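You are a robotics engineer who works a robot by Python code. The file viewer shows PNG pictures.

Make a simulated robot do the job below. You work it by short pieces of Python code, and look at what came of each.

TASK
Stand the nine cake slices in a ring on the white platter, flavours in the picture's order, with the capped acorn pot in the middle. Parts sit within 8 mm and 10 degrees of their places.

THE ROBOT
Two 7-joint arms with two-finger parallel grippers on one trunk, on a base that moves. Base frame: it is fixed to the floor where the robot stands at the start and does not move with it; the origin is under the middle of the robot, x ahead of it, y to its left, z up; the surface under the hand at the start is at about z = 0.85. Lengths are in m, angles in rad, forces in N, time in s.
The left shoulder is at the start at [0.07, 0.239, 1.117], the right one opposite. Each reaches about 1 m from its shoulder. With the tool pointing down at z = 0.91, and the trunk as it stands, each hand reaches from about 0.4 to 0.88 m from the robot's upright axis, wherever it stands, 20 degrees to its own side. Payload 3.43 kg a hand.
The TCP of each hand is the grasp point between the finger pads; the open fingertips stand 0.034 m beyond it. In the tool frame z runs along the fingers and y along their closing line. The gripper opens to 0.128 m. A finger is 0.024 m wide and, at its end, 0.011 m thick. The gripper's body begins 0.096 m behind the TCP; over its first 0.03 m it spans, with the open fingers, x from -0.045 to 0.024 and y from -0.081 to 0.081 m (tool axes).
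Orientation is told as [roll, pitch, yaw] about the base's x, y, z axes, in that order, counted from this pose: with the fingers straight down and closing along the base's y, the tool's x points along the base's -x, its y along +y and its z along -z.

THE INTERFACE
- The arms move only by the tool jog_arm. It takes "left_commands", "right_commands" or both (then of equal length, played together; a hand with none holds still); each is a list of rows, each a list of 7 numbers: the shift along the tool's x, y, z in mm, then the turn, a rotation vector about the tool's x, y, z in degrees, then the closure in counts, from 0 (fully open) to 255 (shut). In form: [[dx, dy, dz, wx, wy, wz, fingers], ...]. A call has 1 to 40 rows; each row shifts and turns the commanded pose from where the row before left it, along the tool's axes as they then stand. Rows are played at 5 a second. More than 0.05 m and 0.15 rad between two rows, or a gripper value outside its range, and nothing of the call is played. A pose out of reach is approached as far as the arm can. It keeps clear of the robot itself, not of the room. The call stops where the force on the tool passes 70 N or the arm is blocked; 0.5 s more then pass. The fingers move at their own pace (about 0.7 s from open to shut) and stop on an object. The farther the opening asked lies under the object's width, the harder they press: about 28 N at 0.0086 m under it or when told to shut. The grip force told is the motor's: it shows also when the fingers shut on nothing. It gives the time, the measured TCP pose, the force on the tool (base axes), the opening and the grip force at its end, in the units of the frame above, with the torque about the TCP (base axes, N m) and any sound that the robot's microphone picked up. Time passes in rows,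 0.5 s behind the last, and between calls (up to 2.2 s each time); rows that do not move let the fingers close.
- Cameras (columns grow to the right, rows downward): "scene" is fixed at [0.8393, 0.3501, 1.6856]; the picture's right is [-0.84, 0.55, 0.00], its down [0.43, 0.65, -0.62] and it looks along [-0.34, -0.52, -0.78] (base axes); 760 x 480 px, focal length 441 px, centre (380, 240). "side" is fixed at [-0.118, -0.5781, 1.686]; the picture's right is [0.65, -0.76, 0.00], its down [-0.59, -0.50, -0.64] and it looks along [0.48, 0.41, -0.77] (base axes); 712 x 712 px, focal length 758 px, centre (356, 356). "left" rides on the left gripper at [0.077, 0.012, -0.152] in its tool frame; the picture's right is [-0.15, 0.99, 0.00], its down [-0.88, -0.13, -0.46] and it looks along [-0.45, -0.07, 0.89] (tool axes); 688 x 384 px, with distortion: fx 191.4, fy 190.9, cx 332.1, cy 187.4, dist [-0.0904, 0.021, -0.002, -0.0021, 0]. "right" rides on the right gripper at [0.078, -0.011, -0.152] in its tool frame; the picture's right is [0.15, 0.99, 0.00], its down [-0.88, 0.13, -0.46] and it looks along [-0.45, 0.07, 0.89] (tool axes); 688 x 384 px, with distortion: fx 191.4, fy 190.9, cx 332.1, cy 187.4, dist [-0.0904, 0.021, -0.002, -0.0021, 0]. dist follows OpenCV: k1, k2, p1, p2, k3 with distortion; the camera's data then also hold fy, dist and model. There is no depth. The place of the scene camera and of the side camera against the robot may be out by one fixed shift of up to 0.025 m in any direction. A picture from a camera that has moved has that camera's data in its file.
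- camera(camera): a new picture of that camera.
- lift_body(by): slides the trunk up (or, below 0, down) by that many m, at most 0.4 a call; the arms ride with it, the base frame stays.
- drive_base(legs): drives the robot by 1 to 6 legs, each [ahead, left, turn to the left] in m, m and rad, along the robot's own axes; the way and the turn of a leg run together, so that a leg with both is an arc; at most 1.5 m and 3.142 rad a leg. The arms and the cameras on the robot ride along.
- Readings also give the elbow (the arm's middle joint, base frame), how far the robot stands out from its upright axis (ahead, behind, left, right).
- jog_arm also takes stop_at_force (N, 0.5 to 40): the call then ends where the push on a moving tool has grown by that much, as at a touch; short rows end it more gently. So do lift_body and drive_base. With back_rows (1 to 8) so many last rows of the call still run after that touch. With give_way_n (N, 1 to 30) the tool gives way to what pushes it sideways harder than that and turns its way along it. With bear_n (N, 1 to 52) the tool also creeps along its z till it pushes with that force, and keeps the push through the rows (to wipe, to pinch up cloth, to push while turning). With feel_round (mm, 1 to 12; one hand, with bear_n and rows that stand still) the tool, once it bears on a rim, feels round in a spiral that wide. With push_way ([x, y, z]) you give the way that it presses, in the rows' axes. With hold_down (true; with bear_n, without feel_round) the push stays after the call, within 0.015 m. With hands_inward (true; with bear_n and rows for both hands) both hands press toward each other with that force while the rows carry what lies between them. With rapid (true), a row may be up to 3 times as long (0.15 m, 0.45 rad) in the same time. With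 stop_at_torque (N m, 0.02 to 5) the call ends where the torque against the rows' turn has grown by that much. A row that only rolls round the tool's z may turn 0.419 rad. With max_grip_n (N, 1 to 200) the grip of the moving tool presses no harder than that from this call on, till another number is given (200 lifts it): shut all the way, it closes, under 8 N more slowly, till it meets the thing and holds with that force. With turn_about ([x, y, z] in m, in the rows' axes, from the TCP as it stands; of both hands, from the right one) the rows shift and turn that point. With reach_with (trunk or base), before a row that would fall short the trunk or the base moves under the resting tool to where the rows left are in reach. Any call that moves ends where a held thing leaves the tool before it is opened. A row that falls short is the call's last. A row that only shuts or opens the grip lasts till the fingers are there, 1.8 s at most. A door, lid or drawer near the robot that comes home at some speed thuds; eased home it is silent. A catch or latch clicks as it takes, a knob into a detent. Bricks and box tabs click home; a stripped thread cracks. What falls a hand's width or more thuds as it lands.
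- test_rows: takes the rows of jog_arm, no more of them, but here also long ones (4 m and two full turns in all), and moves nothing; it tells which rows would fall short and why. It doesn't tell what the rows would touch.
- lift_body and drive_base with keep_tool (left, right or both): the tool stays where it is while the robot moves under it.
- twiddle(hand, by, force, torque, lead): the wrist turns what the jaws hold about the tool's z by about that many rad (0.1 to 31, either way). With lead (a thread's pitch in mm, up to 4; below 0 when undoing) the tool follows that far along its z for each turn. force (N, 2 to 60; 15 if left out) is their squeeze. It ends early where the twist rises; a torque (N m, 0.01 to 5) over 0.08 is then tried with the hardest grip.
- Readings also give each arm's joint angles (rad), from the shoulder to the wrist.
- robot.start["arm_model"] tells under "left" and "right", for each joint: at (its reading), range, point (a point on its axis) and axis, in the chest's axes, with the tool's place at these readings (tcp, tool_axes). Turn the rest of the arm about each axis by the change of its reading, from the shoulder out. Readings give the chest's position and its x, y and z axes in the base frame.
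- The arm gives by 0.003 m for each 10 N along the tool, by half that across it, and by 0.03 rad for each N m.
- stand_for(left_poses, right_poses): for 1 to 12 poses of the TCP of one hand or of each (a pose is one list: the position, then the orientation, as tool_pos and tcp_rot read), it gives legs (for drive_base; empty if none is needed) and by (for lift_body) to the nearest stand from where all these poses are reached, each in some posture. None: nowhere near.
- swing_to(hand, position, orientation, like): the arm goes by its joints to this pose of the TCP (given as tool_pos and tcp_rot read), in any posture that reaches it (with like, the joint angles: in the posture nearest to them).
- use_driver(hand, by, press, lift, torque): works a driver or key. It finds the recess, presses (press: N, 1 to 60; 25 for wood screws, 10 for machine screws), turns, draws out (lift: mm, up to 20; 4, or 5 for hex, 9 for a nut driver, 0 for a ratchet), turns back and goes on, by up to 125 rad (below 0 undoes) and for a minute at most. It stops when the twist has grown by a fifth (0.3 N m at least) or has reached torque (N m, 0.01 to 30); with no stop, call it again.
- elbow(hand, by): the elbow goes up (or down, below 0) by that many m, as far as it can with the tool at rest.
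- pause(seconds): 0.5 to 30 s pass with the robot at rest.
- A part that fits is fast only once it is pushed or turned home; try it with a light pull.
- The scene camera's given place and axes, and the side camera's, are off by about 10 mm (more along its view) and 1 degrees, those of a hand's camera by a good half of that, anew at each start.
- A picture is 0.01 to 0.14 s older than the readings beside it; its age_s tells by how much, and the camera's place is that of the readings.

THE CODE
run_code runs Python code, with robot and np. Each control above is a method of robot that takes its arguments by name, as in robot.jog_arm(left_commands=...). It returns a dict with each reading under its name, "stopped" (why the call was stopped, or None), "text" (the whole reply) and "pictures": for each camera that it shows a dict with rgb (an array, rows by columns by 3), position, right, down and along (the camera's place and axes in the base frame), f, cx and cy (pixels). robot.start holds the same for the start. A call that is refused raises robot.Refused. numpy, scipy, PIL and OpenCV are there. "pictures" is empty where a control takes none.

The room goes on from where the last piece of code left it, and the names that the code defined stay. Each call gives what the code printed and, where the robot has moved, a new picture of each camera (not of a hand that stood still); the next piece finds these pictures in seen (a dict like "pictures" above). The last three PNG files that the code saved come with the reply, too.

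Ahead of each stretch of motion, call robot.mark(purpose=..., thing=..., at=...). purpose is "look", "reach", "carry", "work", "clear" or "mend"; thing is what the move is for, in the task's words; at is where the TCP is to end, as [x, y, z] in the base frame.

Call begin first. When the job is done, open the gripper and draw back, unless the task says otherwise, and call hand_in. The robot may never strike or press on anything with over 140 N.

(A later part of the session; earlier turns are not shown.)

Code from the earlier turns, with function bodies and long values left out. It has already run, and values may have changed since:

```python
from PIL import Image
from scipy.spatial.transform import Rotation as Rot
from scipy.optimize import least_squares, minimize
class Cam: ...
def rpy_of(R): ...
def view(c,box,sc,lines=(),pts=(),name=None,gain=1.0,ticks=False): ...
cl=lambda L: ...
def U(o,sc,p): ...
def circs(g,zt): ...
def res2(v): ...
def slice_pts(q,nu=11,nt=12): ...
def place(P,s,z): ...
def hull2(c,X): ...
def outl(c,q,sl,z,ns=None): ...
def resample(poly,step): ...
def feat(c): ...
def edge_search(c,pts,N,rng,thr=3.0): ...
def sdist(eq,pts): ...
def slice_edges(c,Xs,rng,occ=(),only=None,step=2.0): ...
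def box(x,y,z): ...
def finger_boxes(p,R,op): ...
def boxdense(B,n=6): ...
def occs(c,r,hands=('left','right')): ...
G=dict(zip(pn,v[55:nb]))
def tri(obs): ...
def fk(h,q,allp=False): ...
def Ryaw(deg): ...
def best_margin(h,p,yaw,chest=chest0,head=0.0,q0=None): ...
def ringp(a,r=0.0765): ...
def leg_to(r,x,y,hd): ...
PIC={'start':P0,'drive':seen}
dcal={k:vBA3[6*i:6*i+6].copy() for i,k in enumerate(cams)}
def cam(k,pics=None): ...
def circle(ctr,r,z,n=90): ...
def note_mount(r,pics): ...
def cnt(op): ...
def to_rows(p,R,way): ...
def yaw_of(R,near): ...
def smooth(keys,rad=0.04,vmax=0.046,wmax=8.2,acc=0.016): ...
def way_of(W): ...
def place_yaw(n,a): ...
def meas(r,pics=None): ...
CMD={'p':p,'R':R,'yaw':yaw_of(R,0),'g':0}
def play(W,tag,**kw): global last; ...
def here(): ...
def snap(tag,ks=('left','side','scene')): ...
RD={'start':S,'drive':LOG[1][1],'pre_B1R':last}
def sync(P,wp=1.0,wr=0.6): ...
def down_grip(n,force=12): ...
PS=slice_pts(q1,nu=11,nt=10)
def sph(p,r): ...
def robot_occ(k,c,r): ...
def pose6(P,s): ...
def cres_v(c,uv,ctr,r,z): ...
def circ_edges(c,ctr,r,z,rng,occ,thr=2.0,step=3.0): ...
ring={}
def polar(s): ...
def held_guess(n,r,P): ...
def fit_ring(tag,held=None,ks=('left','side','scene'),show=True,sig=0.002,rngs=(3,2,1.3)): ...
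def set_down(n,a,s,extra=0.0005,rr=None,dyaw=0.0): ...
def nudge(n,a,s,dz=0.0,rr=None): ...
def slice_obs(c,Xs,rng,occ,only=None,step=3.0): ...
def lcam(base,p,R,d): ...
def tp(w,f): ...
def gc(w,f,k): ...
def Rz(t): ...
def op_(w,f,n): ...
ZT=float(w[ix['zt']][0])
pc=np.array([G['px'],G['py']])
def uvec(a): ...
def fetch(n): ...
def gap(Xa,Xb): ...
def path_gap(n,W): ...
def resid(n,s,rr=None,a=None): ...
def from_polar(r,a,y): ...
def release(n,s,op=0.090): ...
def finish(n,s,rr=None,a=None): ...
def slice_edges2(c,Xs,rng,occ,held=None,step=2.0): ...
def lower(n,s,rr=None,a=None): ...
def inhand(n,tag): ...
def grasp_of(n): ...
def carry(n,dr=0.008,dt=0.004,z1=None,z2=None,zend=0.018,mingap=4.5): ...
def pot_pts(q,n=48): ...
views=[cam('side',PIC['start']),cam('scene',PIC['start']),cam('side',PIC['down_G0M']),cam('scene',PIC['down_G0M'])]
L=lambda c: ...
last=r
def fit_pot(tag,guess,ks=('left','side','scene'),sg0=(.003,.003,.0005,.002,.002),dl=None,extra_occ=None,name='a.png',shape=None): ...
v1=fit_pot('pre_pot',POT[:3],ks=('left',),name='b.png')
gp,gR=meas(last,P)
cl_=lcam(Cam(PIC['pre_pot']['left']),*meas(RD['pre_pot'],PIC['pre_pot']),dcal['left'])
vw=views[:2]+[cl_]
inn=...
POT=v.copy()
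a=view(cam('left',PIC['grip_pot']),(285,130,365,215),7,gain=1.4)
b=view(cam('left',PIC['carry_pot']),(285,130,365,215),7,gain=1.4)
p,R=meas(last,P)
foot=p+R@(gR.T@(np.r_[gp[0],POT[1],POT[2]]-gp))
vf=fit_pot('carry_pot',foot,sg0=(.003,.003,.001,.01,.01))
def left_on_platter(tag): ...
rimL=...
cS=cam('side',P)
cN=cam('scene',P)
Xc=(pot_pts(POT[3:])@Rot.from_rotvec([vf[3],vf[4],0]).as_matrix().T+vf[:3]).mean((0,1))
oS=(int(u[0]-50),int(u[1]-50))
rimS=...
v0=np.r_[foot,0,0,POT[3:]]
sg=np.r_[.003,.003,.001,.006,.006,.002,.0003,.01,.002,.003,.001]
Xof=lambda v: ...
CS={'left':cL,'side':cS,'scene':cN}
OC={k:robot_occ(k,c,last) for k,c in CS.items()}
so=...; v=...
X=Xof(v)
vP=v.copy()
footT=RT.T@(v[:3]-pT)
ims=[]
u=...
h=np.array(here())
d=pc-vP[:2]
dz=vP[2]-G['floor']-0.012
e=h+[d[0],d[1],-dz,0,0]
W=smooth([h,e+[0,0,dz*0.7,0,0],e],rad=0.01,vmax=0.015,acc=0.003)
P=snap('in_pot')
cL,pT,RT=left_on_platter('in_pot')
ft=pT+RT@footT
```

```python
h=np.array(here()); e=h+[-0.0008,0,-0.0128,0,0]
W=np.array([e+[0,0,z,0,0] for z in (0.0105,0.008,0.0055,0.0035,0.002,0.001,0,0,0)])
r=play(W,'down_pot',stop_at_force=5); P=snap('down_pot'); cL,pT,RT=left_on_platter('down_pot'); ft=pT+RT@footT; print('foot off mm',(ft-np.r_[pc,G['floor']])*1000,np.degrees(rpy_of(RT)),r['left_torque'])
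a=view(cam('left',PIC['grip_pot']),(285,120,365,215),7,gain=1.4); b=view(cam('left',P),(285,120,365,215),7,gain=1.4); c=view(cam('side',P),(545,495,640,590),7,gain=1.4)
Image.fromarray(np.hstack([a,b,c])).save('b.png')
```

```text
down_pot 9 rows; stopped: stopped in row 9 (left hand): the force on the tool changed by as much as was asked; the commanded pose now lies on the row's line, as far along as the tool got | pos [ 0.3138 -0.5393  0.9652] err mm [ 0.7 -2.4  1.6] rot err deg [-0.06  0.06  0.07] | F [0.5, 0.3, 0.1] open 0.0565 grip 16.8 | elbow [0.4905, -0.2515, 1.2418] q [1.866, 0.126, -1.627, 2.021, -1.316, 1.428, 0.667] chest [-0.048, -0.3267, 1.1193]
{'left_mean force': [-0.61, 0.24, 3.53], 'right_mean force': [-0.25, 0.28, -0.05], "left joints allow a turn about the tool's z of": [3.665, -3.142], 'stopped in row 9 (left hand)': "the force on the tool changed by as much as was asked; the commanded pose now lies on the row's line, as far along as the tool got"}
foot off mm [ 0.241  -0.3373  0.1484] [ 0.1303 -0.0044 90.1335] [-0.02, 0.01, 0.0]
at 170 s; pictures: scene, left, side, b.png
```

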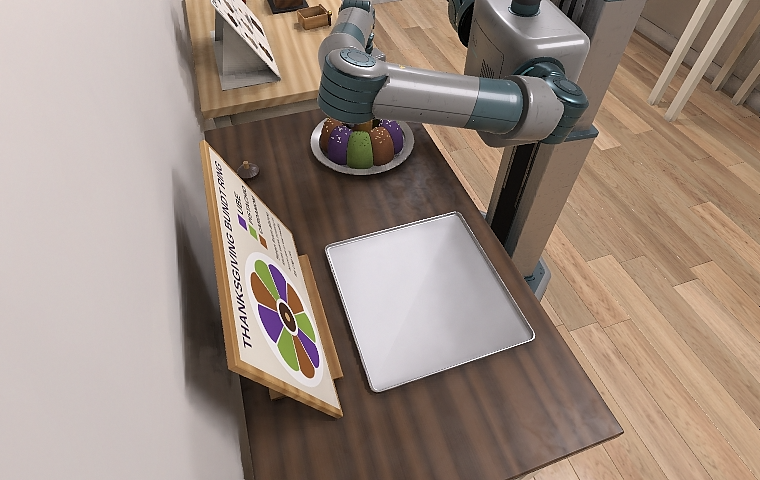

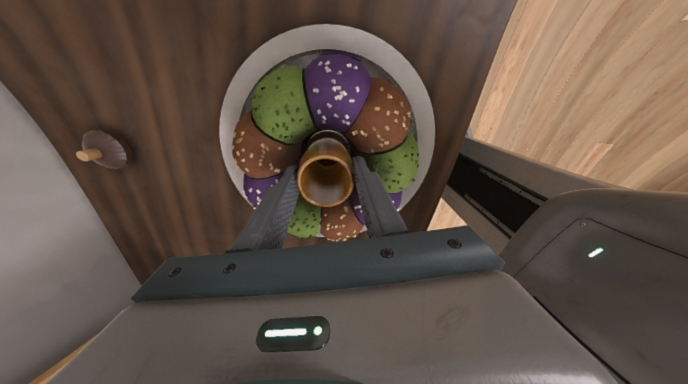

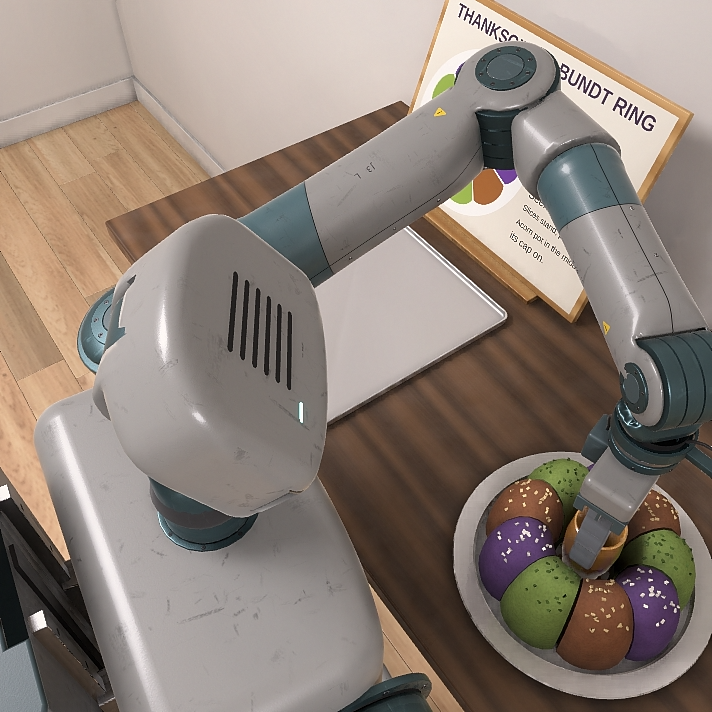

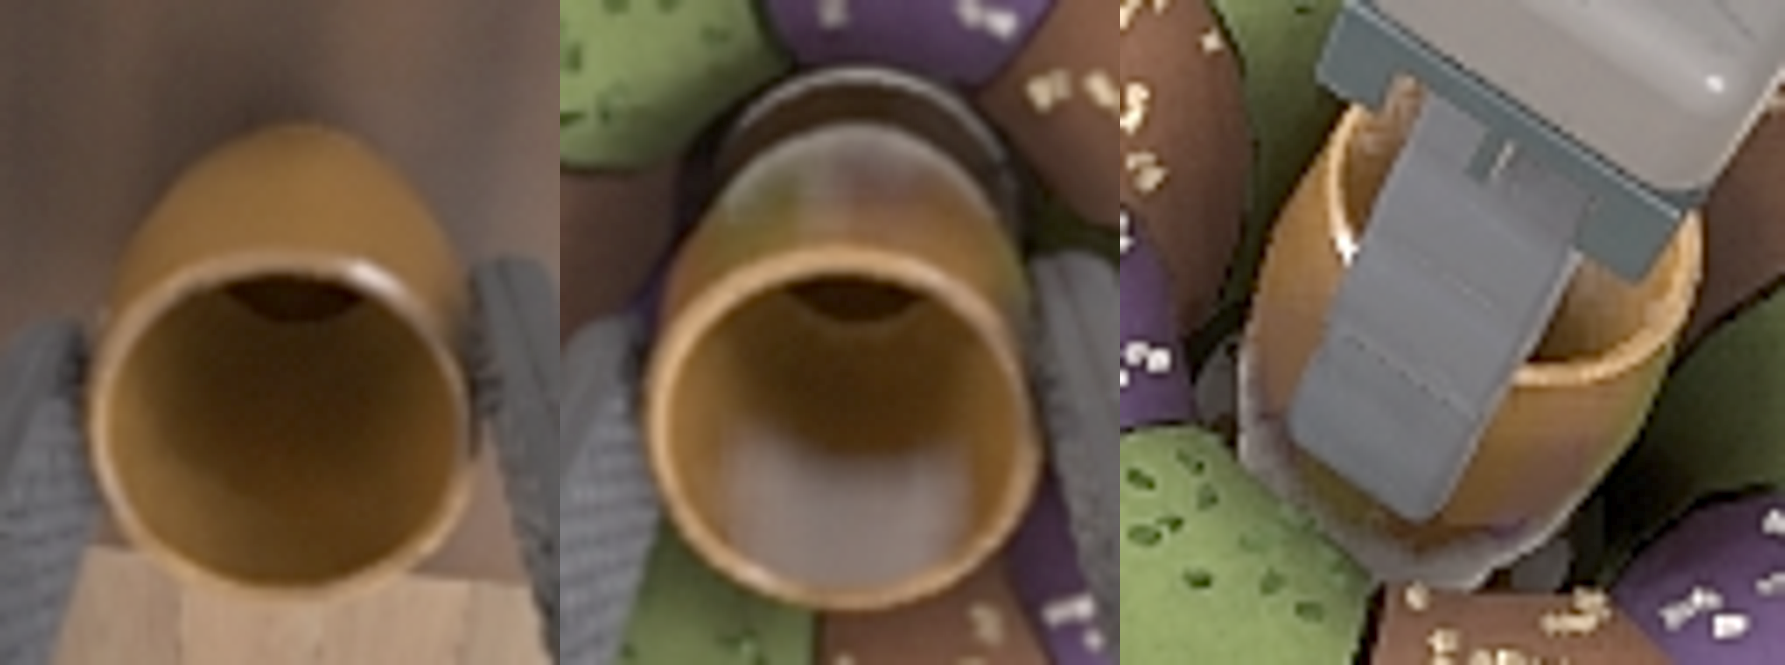

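```python
CMD['p']=CMD['p']*0.5+0.5*(pT+meas(last,P)[0])/2; CMD['p'][2]=pT[2]-0.0003
h=np.array(here()); h[4]=cnt(0.066); top=h.copy(); top[2]=1.012
robot.mark(purpose='clear',thing='acorn pot',at=[float(x) for x in top[:3]])
r=play(np.vstack([h,smooth([h,top],vmax=0.025,acc=0.006)]),'rel_pot'); P=snap('rel_pot')
CAP=np.array([0.630,-0.593])
robot.mark(purpose='reach',thing='cap of the acorn pot',at=[*map(float,CAP),0.912])
h=here(); OPC=cnt(0.036)
W=smooth([h,[0.45,-0.561,1.012,90,cnt(0.055)],[*CAP,0.972,90,OPC],[*CAP,0.94,90,OPC]],rad=[0.05,0.016],acc=0.006)
r=play(W,'pre_cap'); P=snap('pre_cap'); print(meas(last,P)[0])
c=lcam(Cam(P['left']),*meas(last,P),dcal['left']); L=[circle(CAP,0.029,0.864),circle(CAP,0.007,0.893)]
a=view(c,(285,115,375,205),8,L,gain=1.5); b=view(cam('scene',P),(218,130,278,190),12,L,gain=1.5)
Image.fromarray(np.hstack([a,b])).save('a.png')
```

```text
rel_pot 5 rows; stopped: None | pos [ 0.313  -0.538   1.0125] err mm [-0.2 -0.5  0.5] rot err deg [0.17 0.11 0.24] | F [0.5, -0.1, 0.0] open 0.0657 grip 0.1 | elbow [0.4816, -0.2456, 1.2714] q [1.925, 0.134, -1.559, 1.984, -1.225, 1.484, 0.635] chest [-0.0482, -0.3267, 1.1193]
{"left joints allow a turn about the tool's z of": [3.665, -3.316]}
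pre_cap 13 rows; stopped: None | pos [ 0.63   -0.5927  0.9416] err mm [0.  0.3 1.6] rot err deg [ 0.11  0.11 -0.05] | F [0.6, 1.5, 0.1] open 0.0357 grip 0.1 | elbow [0.4965, -0.277, 1.1774] q [1.71, 0.077, -1.674, 0.993, -1.403, 1.567, -0.297] chest [-0.048, -0.3265, 1.1183]
{"left joints allow a turn about the tool's z of": [2.618, -3.316]}
[ 0.6302 -0.5927  0.9419]
at 175 s; pictures: scene, left, side, a.png
```

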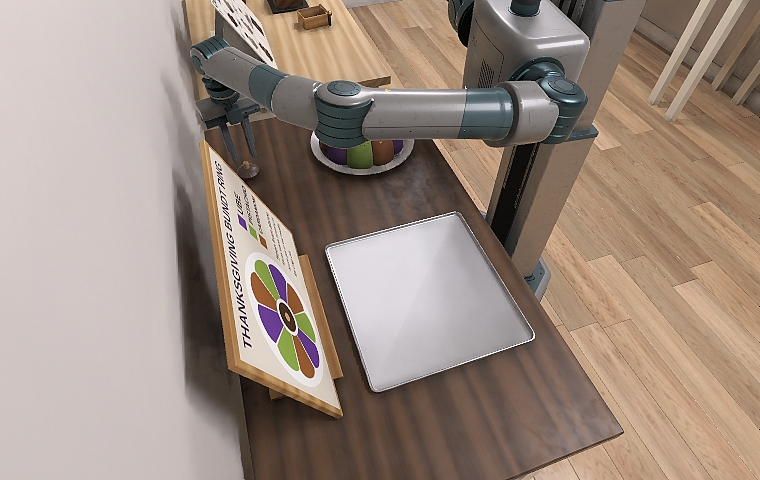

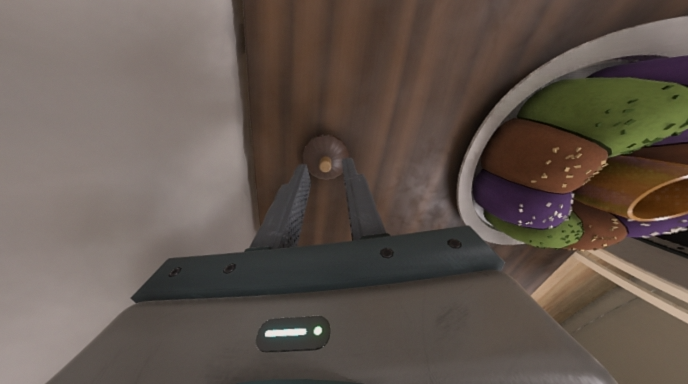

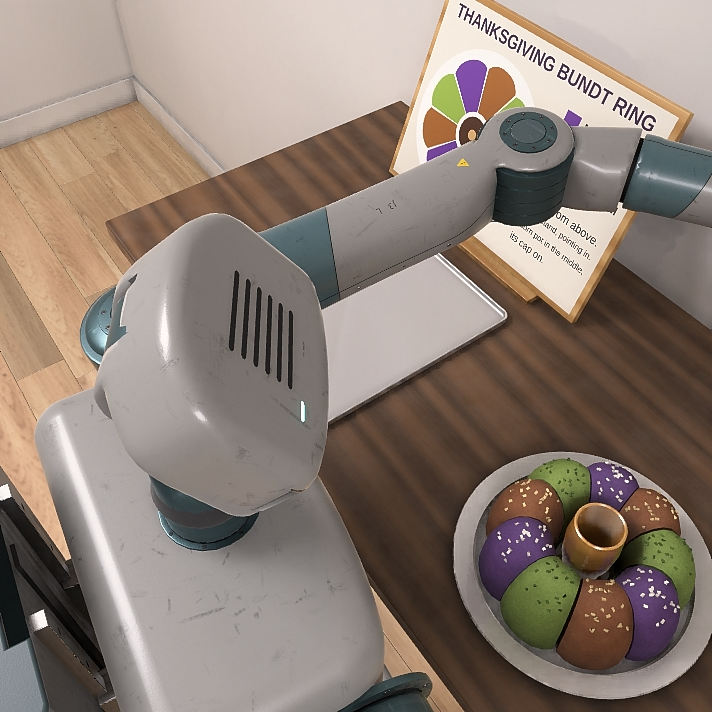

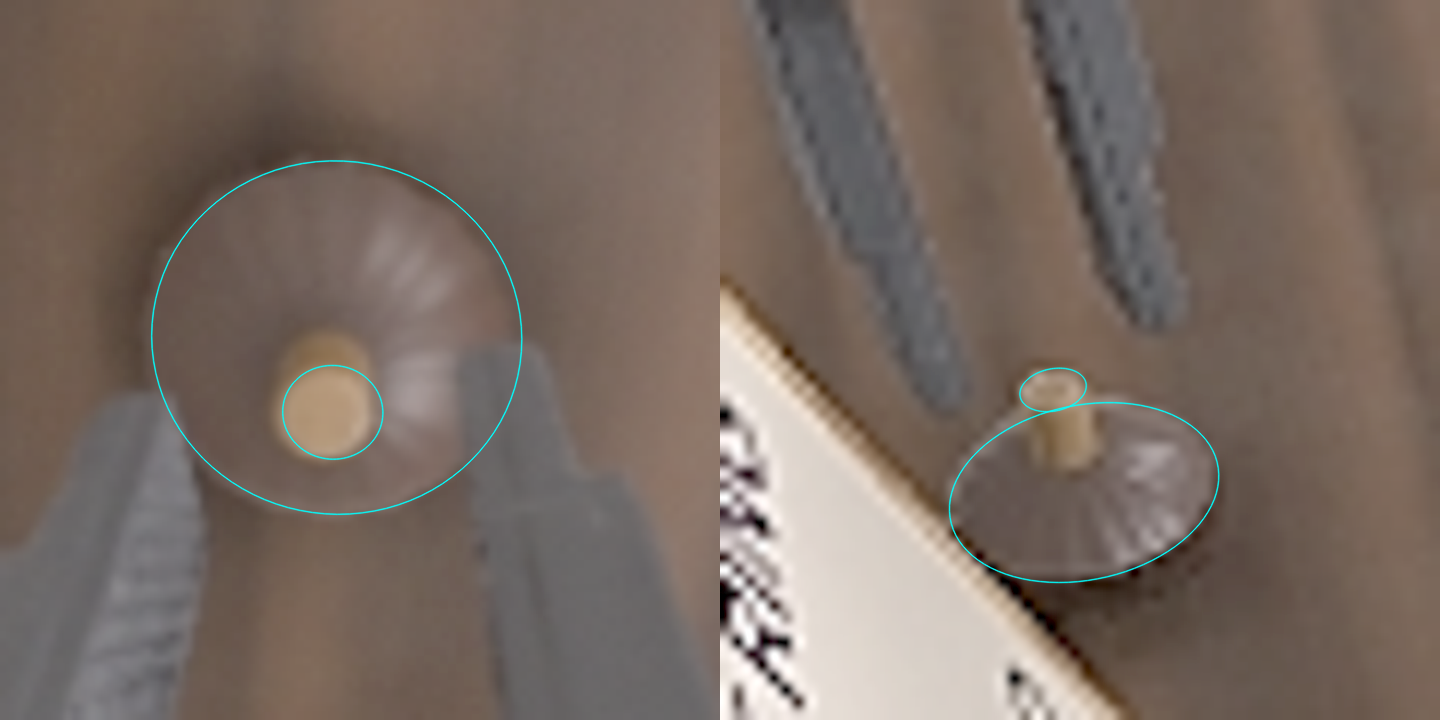

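```python
cK=c; obsK=[(cK,U((285,115),8,(323,413))),(cam('scene',P),U((218,130),12,(333,389)))]
for t,o_,uv in [('carry_B2M',(493,6),(427,235)),('carry_P1M',(25,5),(128,716-500)),('rel_B2M',(442,8),(967-600,748-500)),('rel_P1M',(84,23),(1429-1200,740-500))]:
    obsK.append((lcam(Cam(PIC[t]['left']),*meas(RD[t],PIC[t]),dcal['left']),U(o_,5,uv)))
K3=tri(obsK); print('knob top',K3,'by near view',cK.onz(obsK[0][1],K3[2]))
ims=[]
for c_,o_ in [(obsK[2][0],(493,6)),(obsK[3][0],(25,5))]:
    ims.append(view(c_,(o_[0],o_[1],o_[0]+120,o_[1]+100),6,[circle(K3[:2],0.007,K3[2]),circle(K3[:2],0.007,0.875),circle(K3[:2],0.029,0.862),circle(K3[:2],0.021,0.85)],gain=1.7))
Image.fromarray(np.hstack(ims)).save('a.png')
cR,pR_,RR_=left_on_platter('rel_pot'); cS=cam('side',P); feat(cS); v=np.r_[pc,0.9545,0.0238]
for rng in (1.6,1.2):
    E=[circ_edges(c_,v[:2],v[3],v[2],rng,[],step=2) for c_ in (cR,cS)]
    v=least_squares(lambda v:np.concatenate([cres_v(c_,e,v[:2],v[3],v[2])/0.4 for c_,e in zip((cR,cS),E)]),v,loss='soft_l1',x_scale=0.001).x
print('mouth',v,v[:2]-pc); MOUTH=v.copy(); ims=[]
for c_ in (cR,cS):
    u=c_.proj(v[:3]).astype(int); ims.append(view(c_,(u[0]-45,u[1]-45,u[0]+45,u[1]+45),8,[circle(v[:2],v[3],v[2])],gain=1.3))
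Image.fromarray(np.hstack(ims)).save('b.png')
```

```text
knob top [ 0.6306 -0.593   0.8933] by near view [ 0.6313 -0.5933  0.8933]
mouth [ 0.3126 -0.5362  0.9539  0.0238] [0.0003 0.0003]
at 175 s; pictures: a.png, b.png
```

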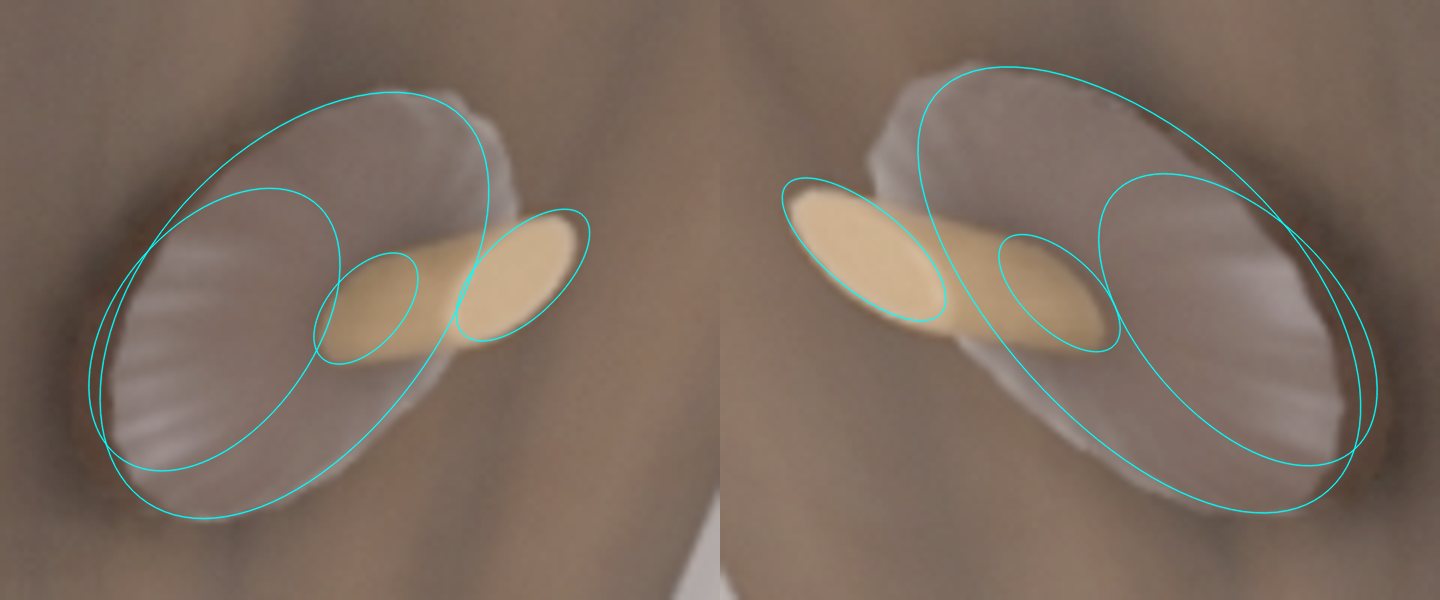

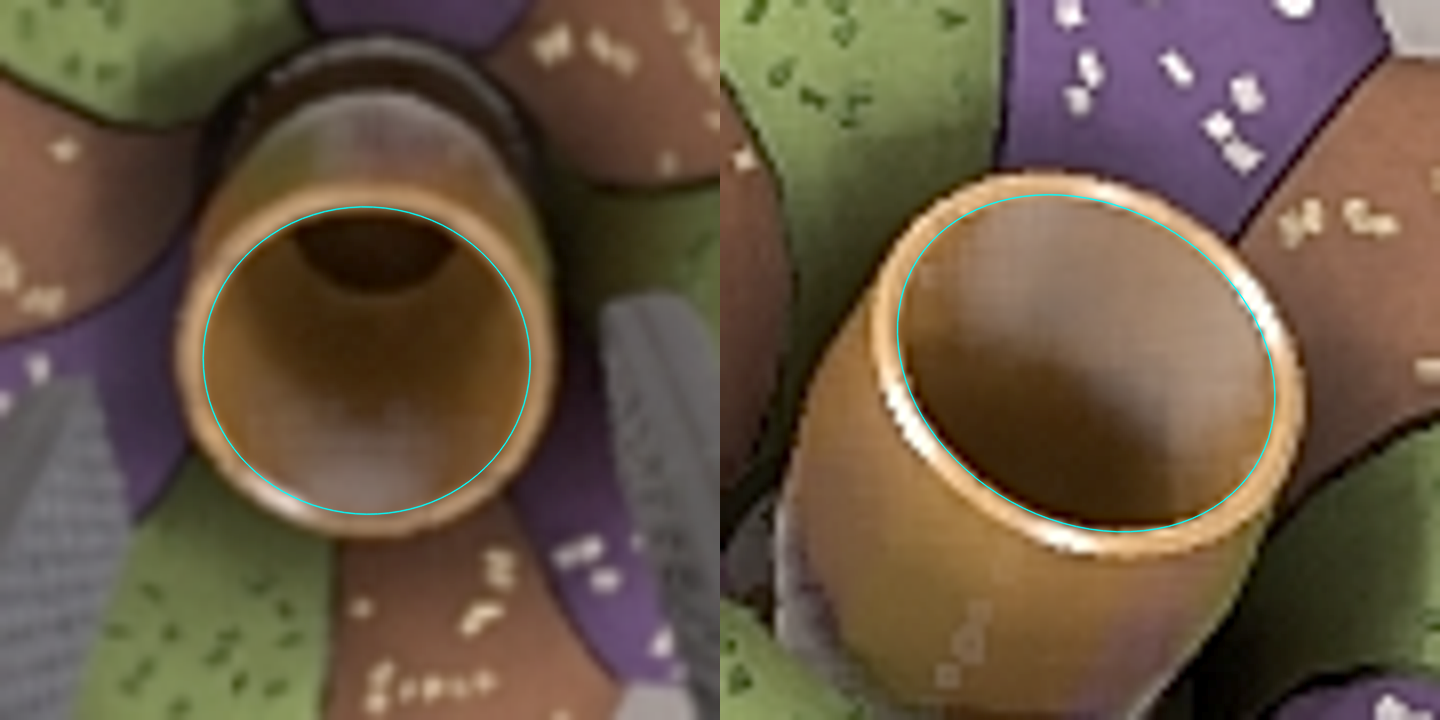

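```python
sync(P,wp=0.8,wr=0.5); CAP=np.array([0.6311,-0.5932]); ZCAP=0.9122
h=here(); W=smooth([h,[*CAP,0.93,90,cnt(0.032)],[*CAP,ZCAP,90,cnt(0.028)]],vmax=0.015,acc=0.004)
W=np.vstack([W,W[-1],np.r_[W[-1,:4],255]])
r=play(W,'grip_cap',max_grip_n=14); P=snap('grip_cap'); gp,gR=meas(last,P); print(gp)
assert r['stopped'] is None and 0.009<r['left_opening']<0.017 and r['left_mean force'][2]<5
robot.mark(purpose='carry',thing='cap of the acorn pot',at=[float(MOUTH[0]),float(MOUTH[1]),1.007])
h=here(); t=MOUTH[:2]+[0.0007,0]
W=smooth([h,[h[0],h[1],1.0,90,255],[*t,1.062,90,255],[*t,1.024,90,255]],rad=0.03,vmax=0.04,acc=0.004)
r=play(W,'carry_cap'); P=snap('carry_cap'); print(meas(last,P)[0])
cL,pT,RT=left_on_platter('carry_cap'); print(pT,np.degrees(rpy_of(RT)))
a=view(cam('left',PIC['grip_cap']),(290,130,360,205),8,gain=1.5); b=view(cL,(290,130,360,205),8,gain=1.5); c=view(cam('side',P),(570,480,640,555),8,gain=1.4)
Image.fromarray(np.hstack([a,b,c])).save('b.png')
```

```text
sync mm [0.2 0.3 1.9] deg [0.05 0.09 0.02]
grip_cap 6 rows; stopped: None | pos [ 0.6291 -0.5935  0.9126] err mm [-2.  -0.3  0.4] rot err deg [ 0.06 -0.17  0.13] | F [0.9, -1.2, 4.7] open 0.0133 grip 13.0 | elbow [0.5, -0.2778, 1.1576] q [1.674, 0.079, -1.689, 1.005, -1.429, 1.527, -0.284] chest [-0.0483, -0.3265, 1.1183]
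{'left_mean force': [0.4, -0.29, 2.71], 'right_mean force': [-0.14, -0.02, -0.01], "left joints allow a turn about the tool's z of": [2.618, -3.316]}
[ 0.6295 -0.5937  0.912 ]
carry_cap 17 rows; stopped: None | pos [ 0.3129 -0.5381  1.0221] err mm [-0.4 -1.9 -1.9] rot err deg [ 0.17 -0.17  0.13] | F [0.1, 0.0, -0.3] open 0.0132 grip 12.6 | elbow [0.4845, -0.2427, 1.2737] q [1.943, 0.133, -1.55, 1.974, -1.21, 1.494, 0.627] chest [-0.0485, -0.3264, 1.118]
{"left joints allow a turn about the tool's z of": [3.665, -3.491]}
[ 0.3129 -0.5385  1.0223]
[ 0.313  -0.5381  1.023 ] [-0.1871 -0.1511 90.0958]
at 181 s; pictures: scene, left, side, b.png
```

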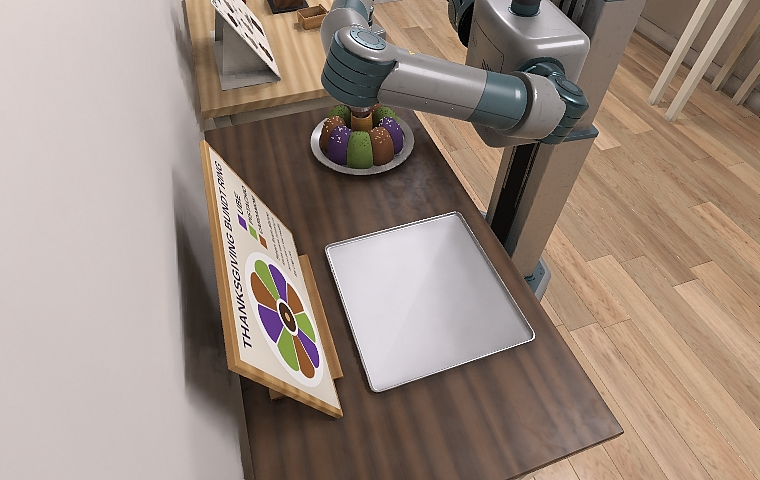

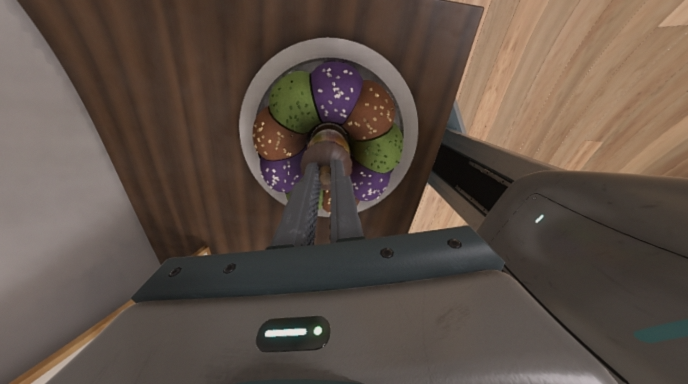

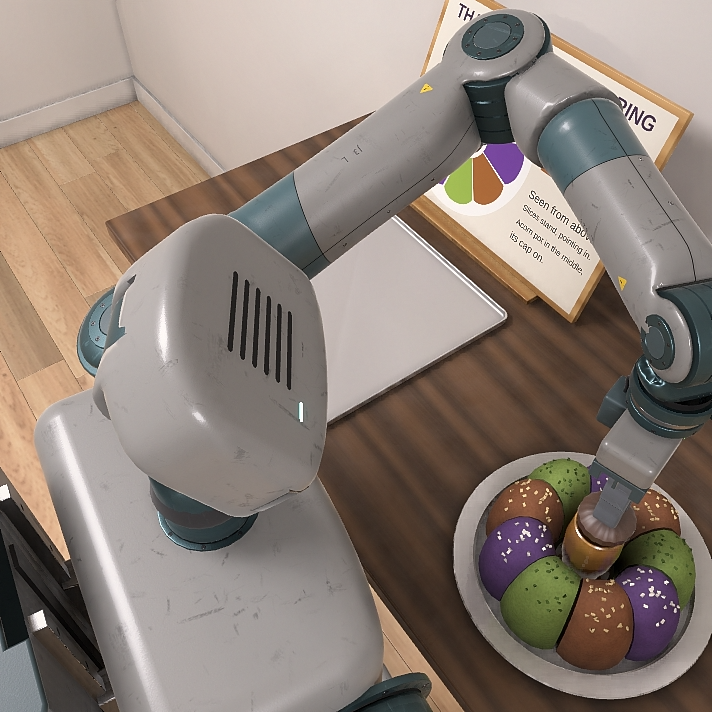

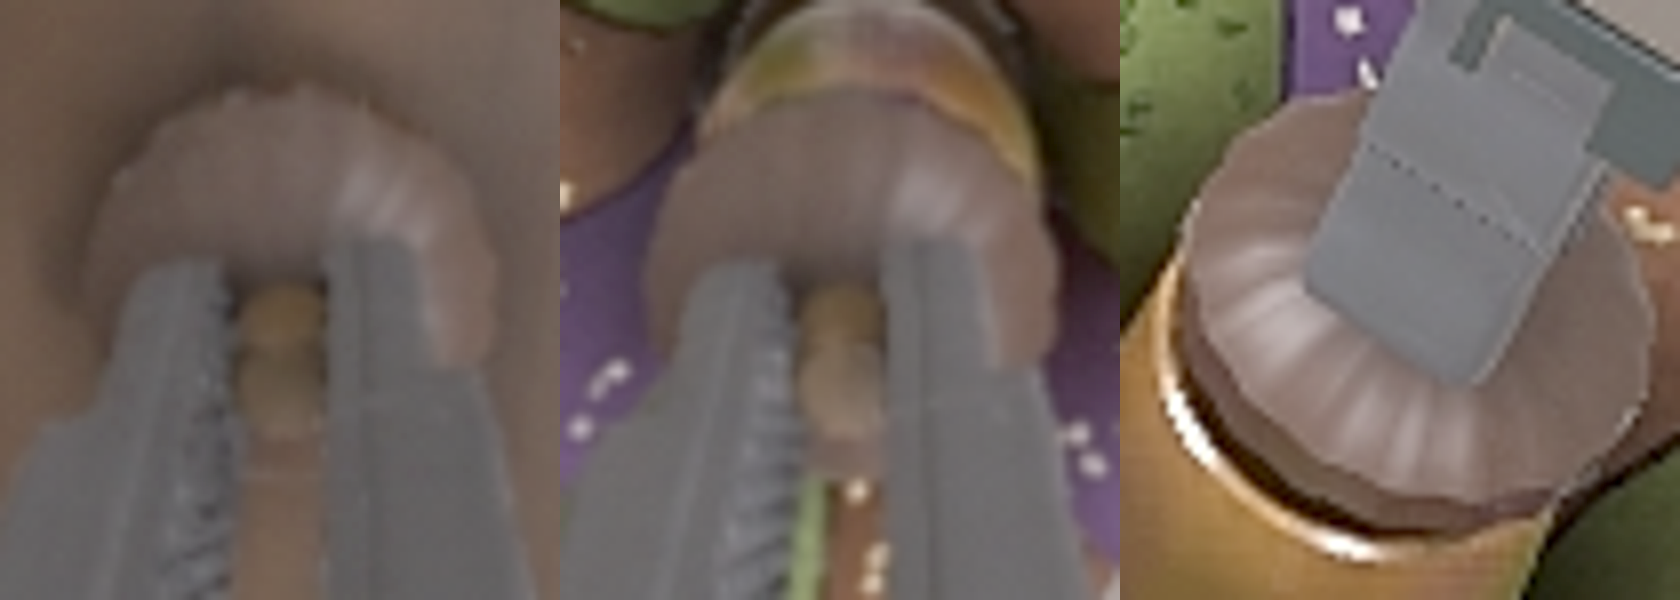

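```python
kn=cL.onz(U((290,130),8,(283,388)),pT[2]-0.0187); print('knob',kn,'off',kn[:2]-MOUTH[:2])
bL=np.array([U((290,130),8,p) for p in [(86,275),(112,185),(190,115),(295,88),(400,120),(470,190),(497,275),(490,340),(270,478)]])
bS=np.array([U((570,480),8,p) for p in [(68,250),(100,150),(165,103),(240,88),(500,228),(535,320),(515,410),(440,490),(340,498),(215,465),(110,365)]])
cS=cam('side',P)
s_=least_squares(lambda v:np.r_[cres_v(cL,bL,v[:2],v[3],v[2]),cres_v(cS,bS,v[:2],v[3],v[2])],np.r_[kn[:2],0.975,0.029],x_scale=0.001); print('brim',s_.x,'off',s_.x[:2]-MOUTH[:2],np.round(s_.fun,1))
pl=np.array([U((570,480),8,p) for p in [(75,370),(140,440),(240,500),(330,527),(400,520)]]); X=cS.onz(pl,pT[2]-0.062); print('plug radius',np.linalg.norm(X[:,:2]-s_.x[:2],axis=1))
capT=RT.T@(np.r_[(kn[:2]+s_.x[:2])/2,pT[2]-0.062]-pT); print(capT)
```

```text
knob [ 0.3136 -0.5376  1.0043] off [ 0.0009 -0.0013]
brim [ 0.3134 -0.5379  0.9758  0.0289] off [ 0.0008 -0.0017] [-0.5  0.   0.2  0.8  0.5  0.2 -0.  -0.2 -0.5  0.1  0.7  0.5  0.2 -0.5 -0.2 -0.6  0.6 -0.6 -0.3 -0.8]
plug radius [0.0262 0.0236 0.023  0.0251 0.0265]
[-0.0002 -0.0003  0.062 ]
at 181 s; pictures: none, as the robot has not moved
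```

```python
h=np.array(here()); e=h+[-0.0008,0.0008,-0.0035,0,0]
r=play(np.array([(h+e)/2,e]),'in_cap',stop_at_force=3); P=snap('in_cap'); cL,pT,RT=left_on_platter('in_cap'); cp=pT+RT@capT; d=MOUTH[:2]-cp[:2]; print('residual mm',d*1000,'z',cp[2])
assert r['stopped'] is None and np.linalg.norm(d)<0.002
h=np.array(here()); e=h+[d[0]*0.6,d[1]*0.6,0,0,0]; D=cp[2]-(0.955-0.014)
W=np.array([e-[0,0,z,0,0] for z in np.linspace(0.001,D,11)])
r=play(W,'down_cap',stop_at_force=3); P=snap('down_cap'); cL,pT,RT=left_on_platter('down_cap'); cp=pT+RT@capT; print('off mm',(cp[:2]-MOUTH[:2])*1000,'plug bottom z',cp[2],r['left_torque'])
a=view(cam('left',PIC['carry_cap']),(290,130,360,205),8,gain=1.5); b=view(cL,(290,130,360,205),8,gain=1.5); c=view(cam('side',P),(565,490,635,565),8,gain=1.4)
Image.fromarray(np.hstack([a,b,c])).save('b.png')
```

```text
in_cap 2 rows; stopped: None | pos [ 0.3138 -0.5366  1.0195] err mm [ 1.3 -1.2 -1. ] rot err deg [ 0.17 -0.17  0.13] | F [-0.5, 0.3, -0.7] open 0.0132 grip 12.7 | elbow [0.4835, -0.2458, 1.272] q [1.937, 0.136, -1.553, 1.983, -1.216, 1.491, 0.63] chest [-0.0495, -0.3262, 1.1189]
{"left joints allow a turn about the tool's z of": [3.665, -3.491]}
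residual mm [-1.2576  0.0791] z 0.957455736346365
down_cap 11 rows; stopped: stopped in row 9 (left hand): the force on the tool changed by as much as was asked; the commanded pose now lies on the row's line, as far along as the tool got | pos [ 0.3114 -0.5345  1.0103] err mm [-0.4  0.9  6.3] rot err deg [ 0.06 -0.06  0.13] | F [0.6, -0.4, 0.9] open 0.0132 grip 12.9 | elbow [0.488, -0.2425, 1.2693] q [1.925, 0.136, -1.564, 1.995, -1.232, 1.478, 0.641] chest [-0.0495, -0.3262, 1.1188]
{"left joints allow a turn about the tool's z of": [3.665, -3.316], 'stopped in row 9 (left hand)': "the force on the tool changed by as much as was asked; the commanded pose now lies on the row's line, as far along as the tool got"}
off mm [-0.3725  1.0029] plug bottom z 0.9482375788284193 [-0.02, 0.01, -0.01]
at 184 s; pictures: scene, left, side, b.png
```

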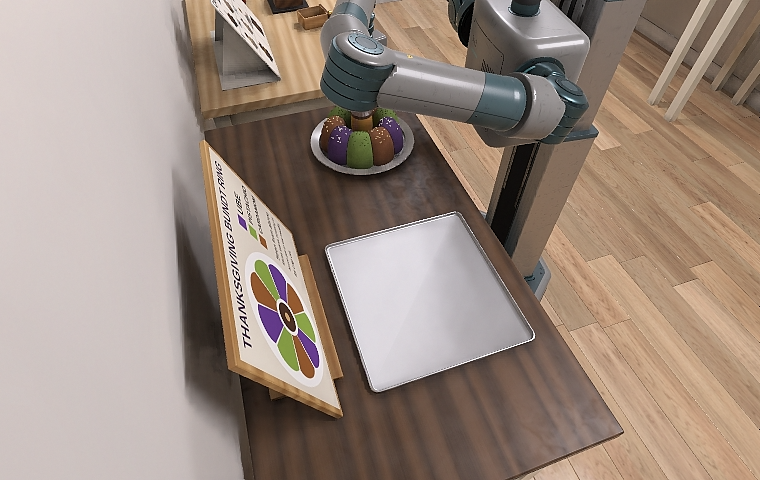

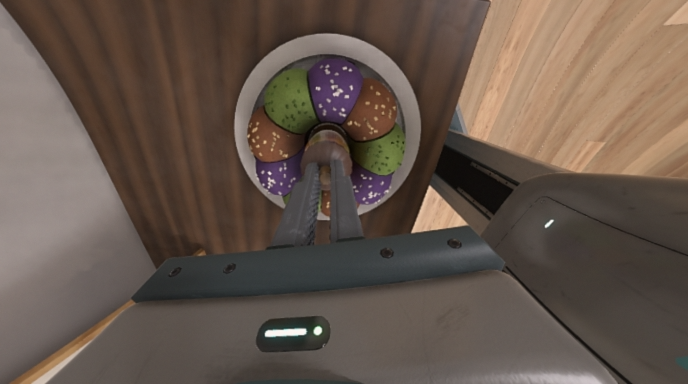

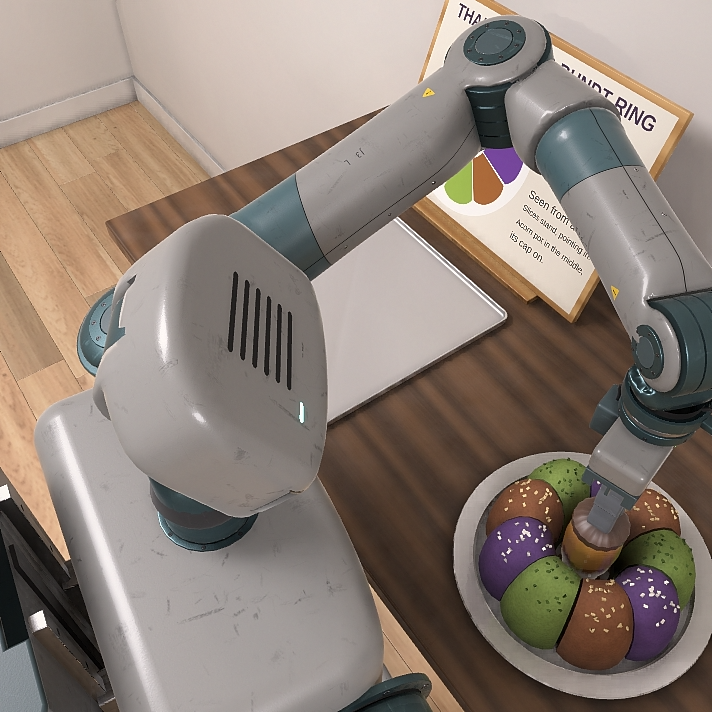

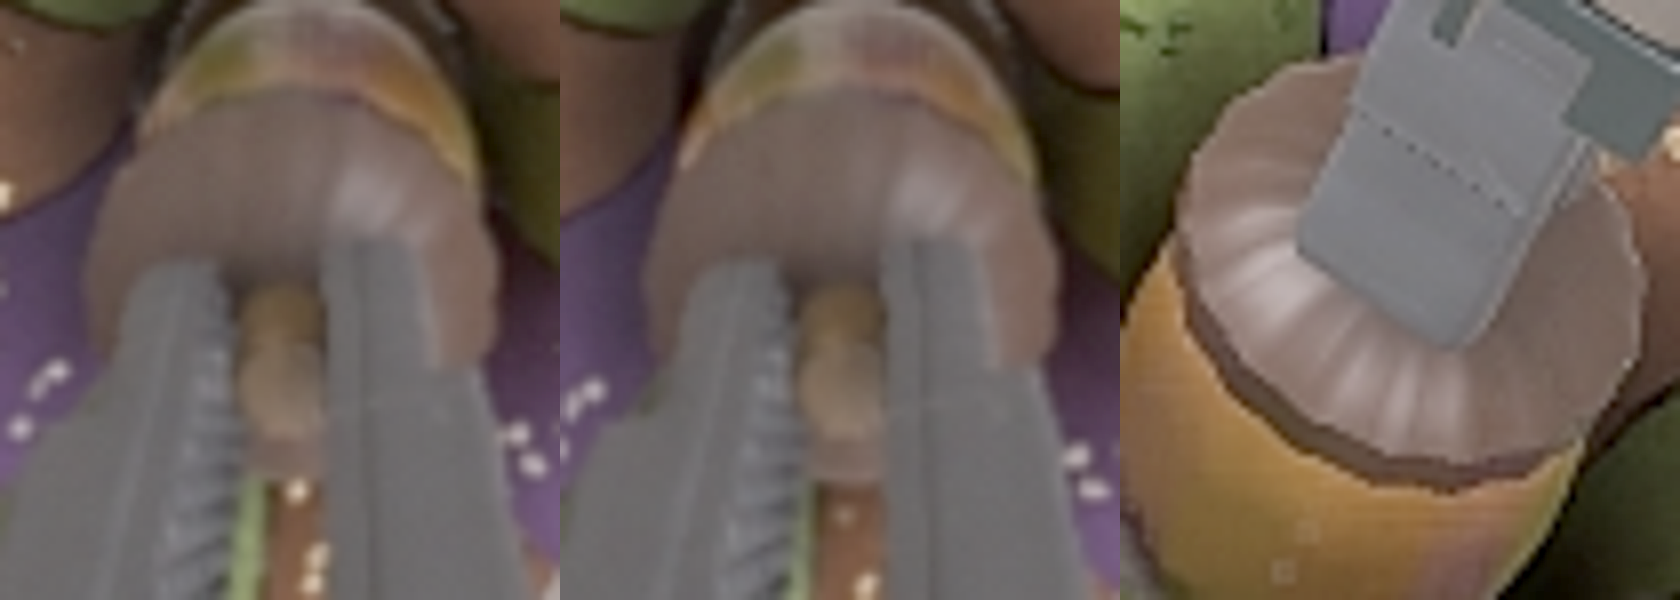

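```python
cS=cam('side',P); sk=np.array([U((565,490),8,p) for p in [(68,305),(140,410),(240,478),(330,492),(420,472)]])
z_=least_squares(lambda z:cres_v(cS,sk,cp[:2],0.0287,z[0]),[0.956],x_scale=0.001); print('lower edge of brim z',z_.x,np.round(z_.fun,1),'pot rim ~0.955')
assert z_.x[0]<0.9575
CMD['p']=pT.copy(); h=np.array(here()); h[4]=cnt(0.036)
end=[0.42,-0.27,1.13]
robot.mark(purpose='clear',thing='cap of the acorn pot',at=end)
W=np.vstack([h,smooth([h,[h[0],h[1],1.10,90,cnt(0.06)],[*end,90,0]],rad=0.04,acc=0.007)])
r=play(W,'end'); P=snap('end'); o=fit_ring('end',ks=('side','scene'),sig=0.001,rngs=(2,1.3),show=False)
a=view(cam('side',P),(440,430,712,712),3.5); b=view(cam('scene',P),(300,75,425,185),7)
Image.fromarray(np.hstack([a,np.pad(b,((0,a.shape[0]-b.shape[0]),(0,0),(0,0)))])).save('a.png')
L=[circle(MOUTH[:2],0.0289,0.963),circle(MOUTH[:2],0.007,0.9915)]
Image.fromarray(np.hstack([view(cam('side',P),(555,485,645,585),8,L),view(cam('scene',P),(340,88,385,138),16,L)])).save('b.png')
```

```text
lower edge of brim z [0.9552] [-0.6 -0.7  0.4  0.4  0.5] pot rim ~0.955
end 14 rows; stopped: None | pos [ 0.4192 -0.2693  1.1304] err mm [-0.8  0.7  0.4] rot err deg [-0.46  0.17 -0.1 ] | F [1.0, 0.0, -0.4] open 0.1252 grip 0.1 | elbow [0.4627, 0.0542, 1.264] q [2.037, 0.834, -1.368, 2.155, -0.993, 1.82, 0.225] chest [-0.0486, -0.3246, 1.1198]
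{"left joints allow a turn about the tool's z of": [3.316, -3.316]}
fit end rms 0.24 cam [0. 0. 0. 0. 0. 0.] {'side': 349, 'scene': 59}
   B1R r 74.9 ang 215.08 yaw 215.37 moved [-0.  0. -0.]
   P0R r 76.6 ang 254.23 yaw 255.89 moved [-0.1 -0.1 -0.1]
   G2R r 76.0 ang 295.24 yaw 295.62 moved [ 0.3 -0.1 -0. ]
   B2M r 76.5 ang 335.27 yaw 335.75 moved [-0.1 -0.5 -0. ]
   P1M r 75.9 ang 14.84 yaw 15.89 moved [ 0.  -0.2  0.1]
   G2L r 76.5 ang 54.73 yaw 55.00 moved [0.6 0.2 0. ]
   B1L r 75.5 ang 94.14 yaw 95.61 moved [0.5 0.2 0. ]
   P0L r 75.4 ang 134.40 yaw 135.05 moved [0.  0.1 0. ]
   G0M r 74.6 ang 173.80 yaw 174.93 moved [-0.   0.  -0.1]
at 187 s; pictures: scene, left, side, a.png, b.png
```

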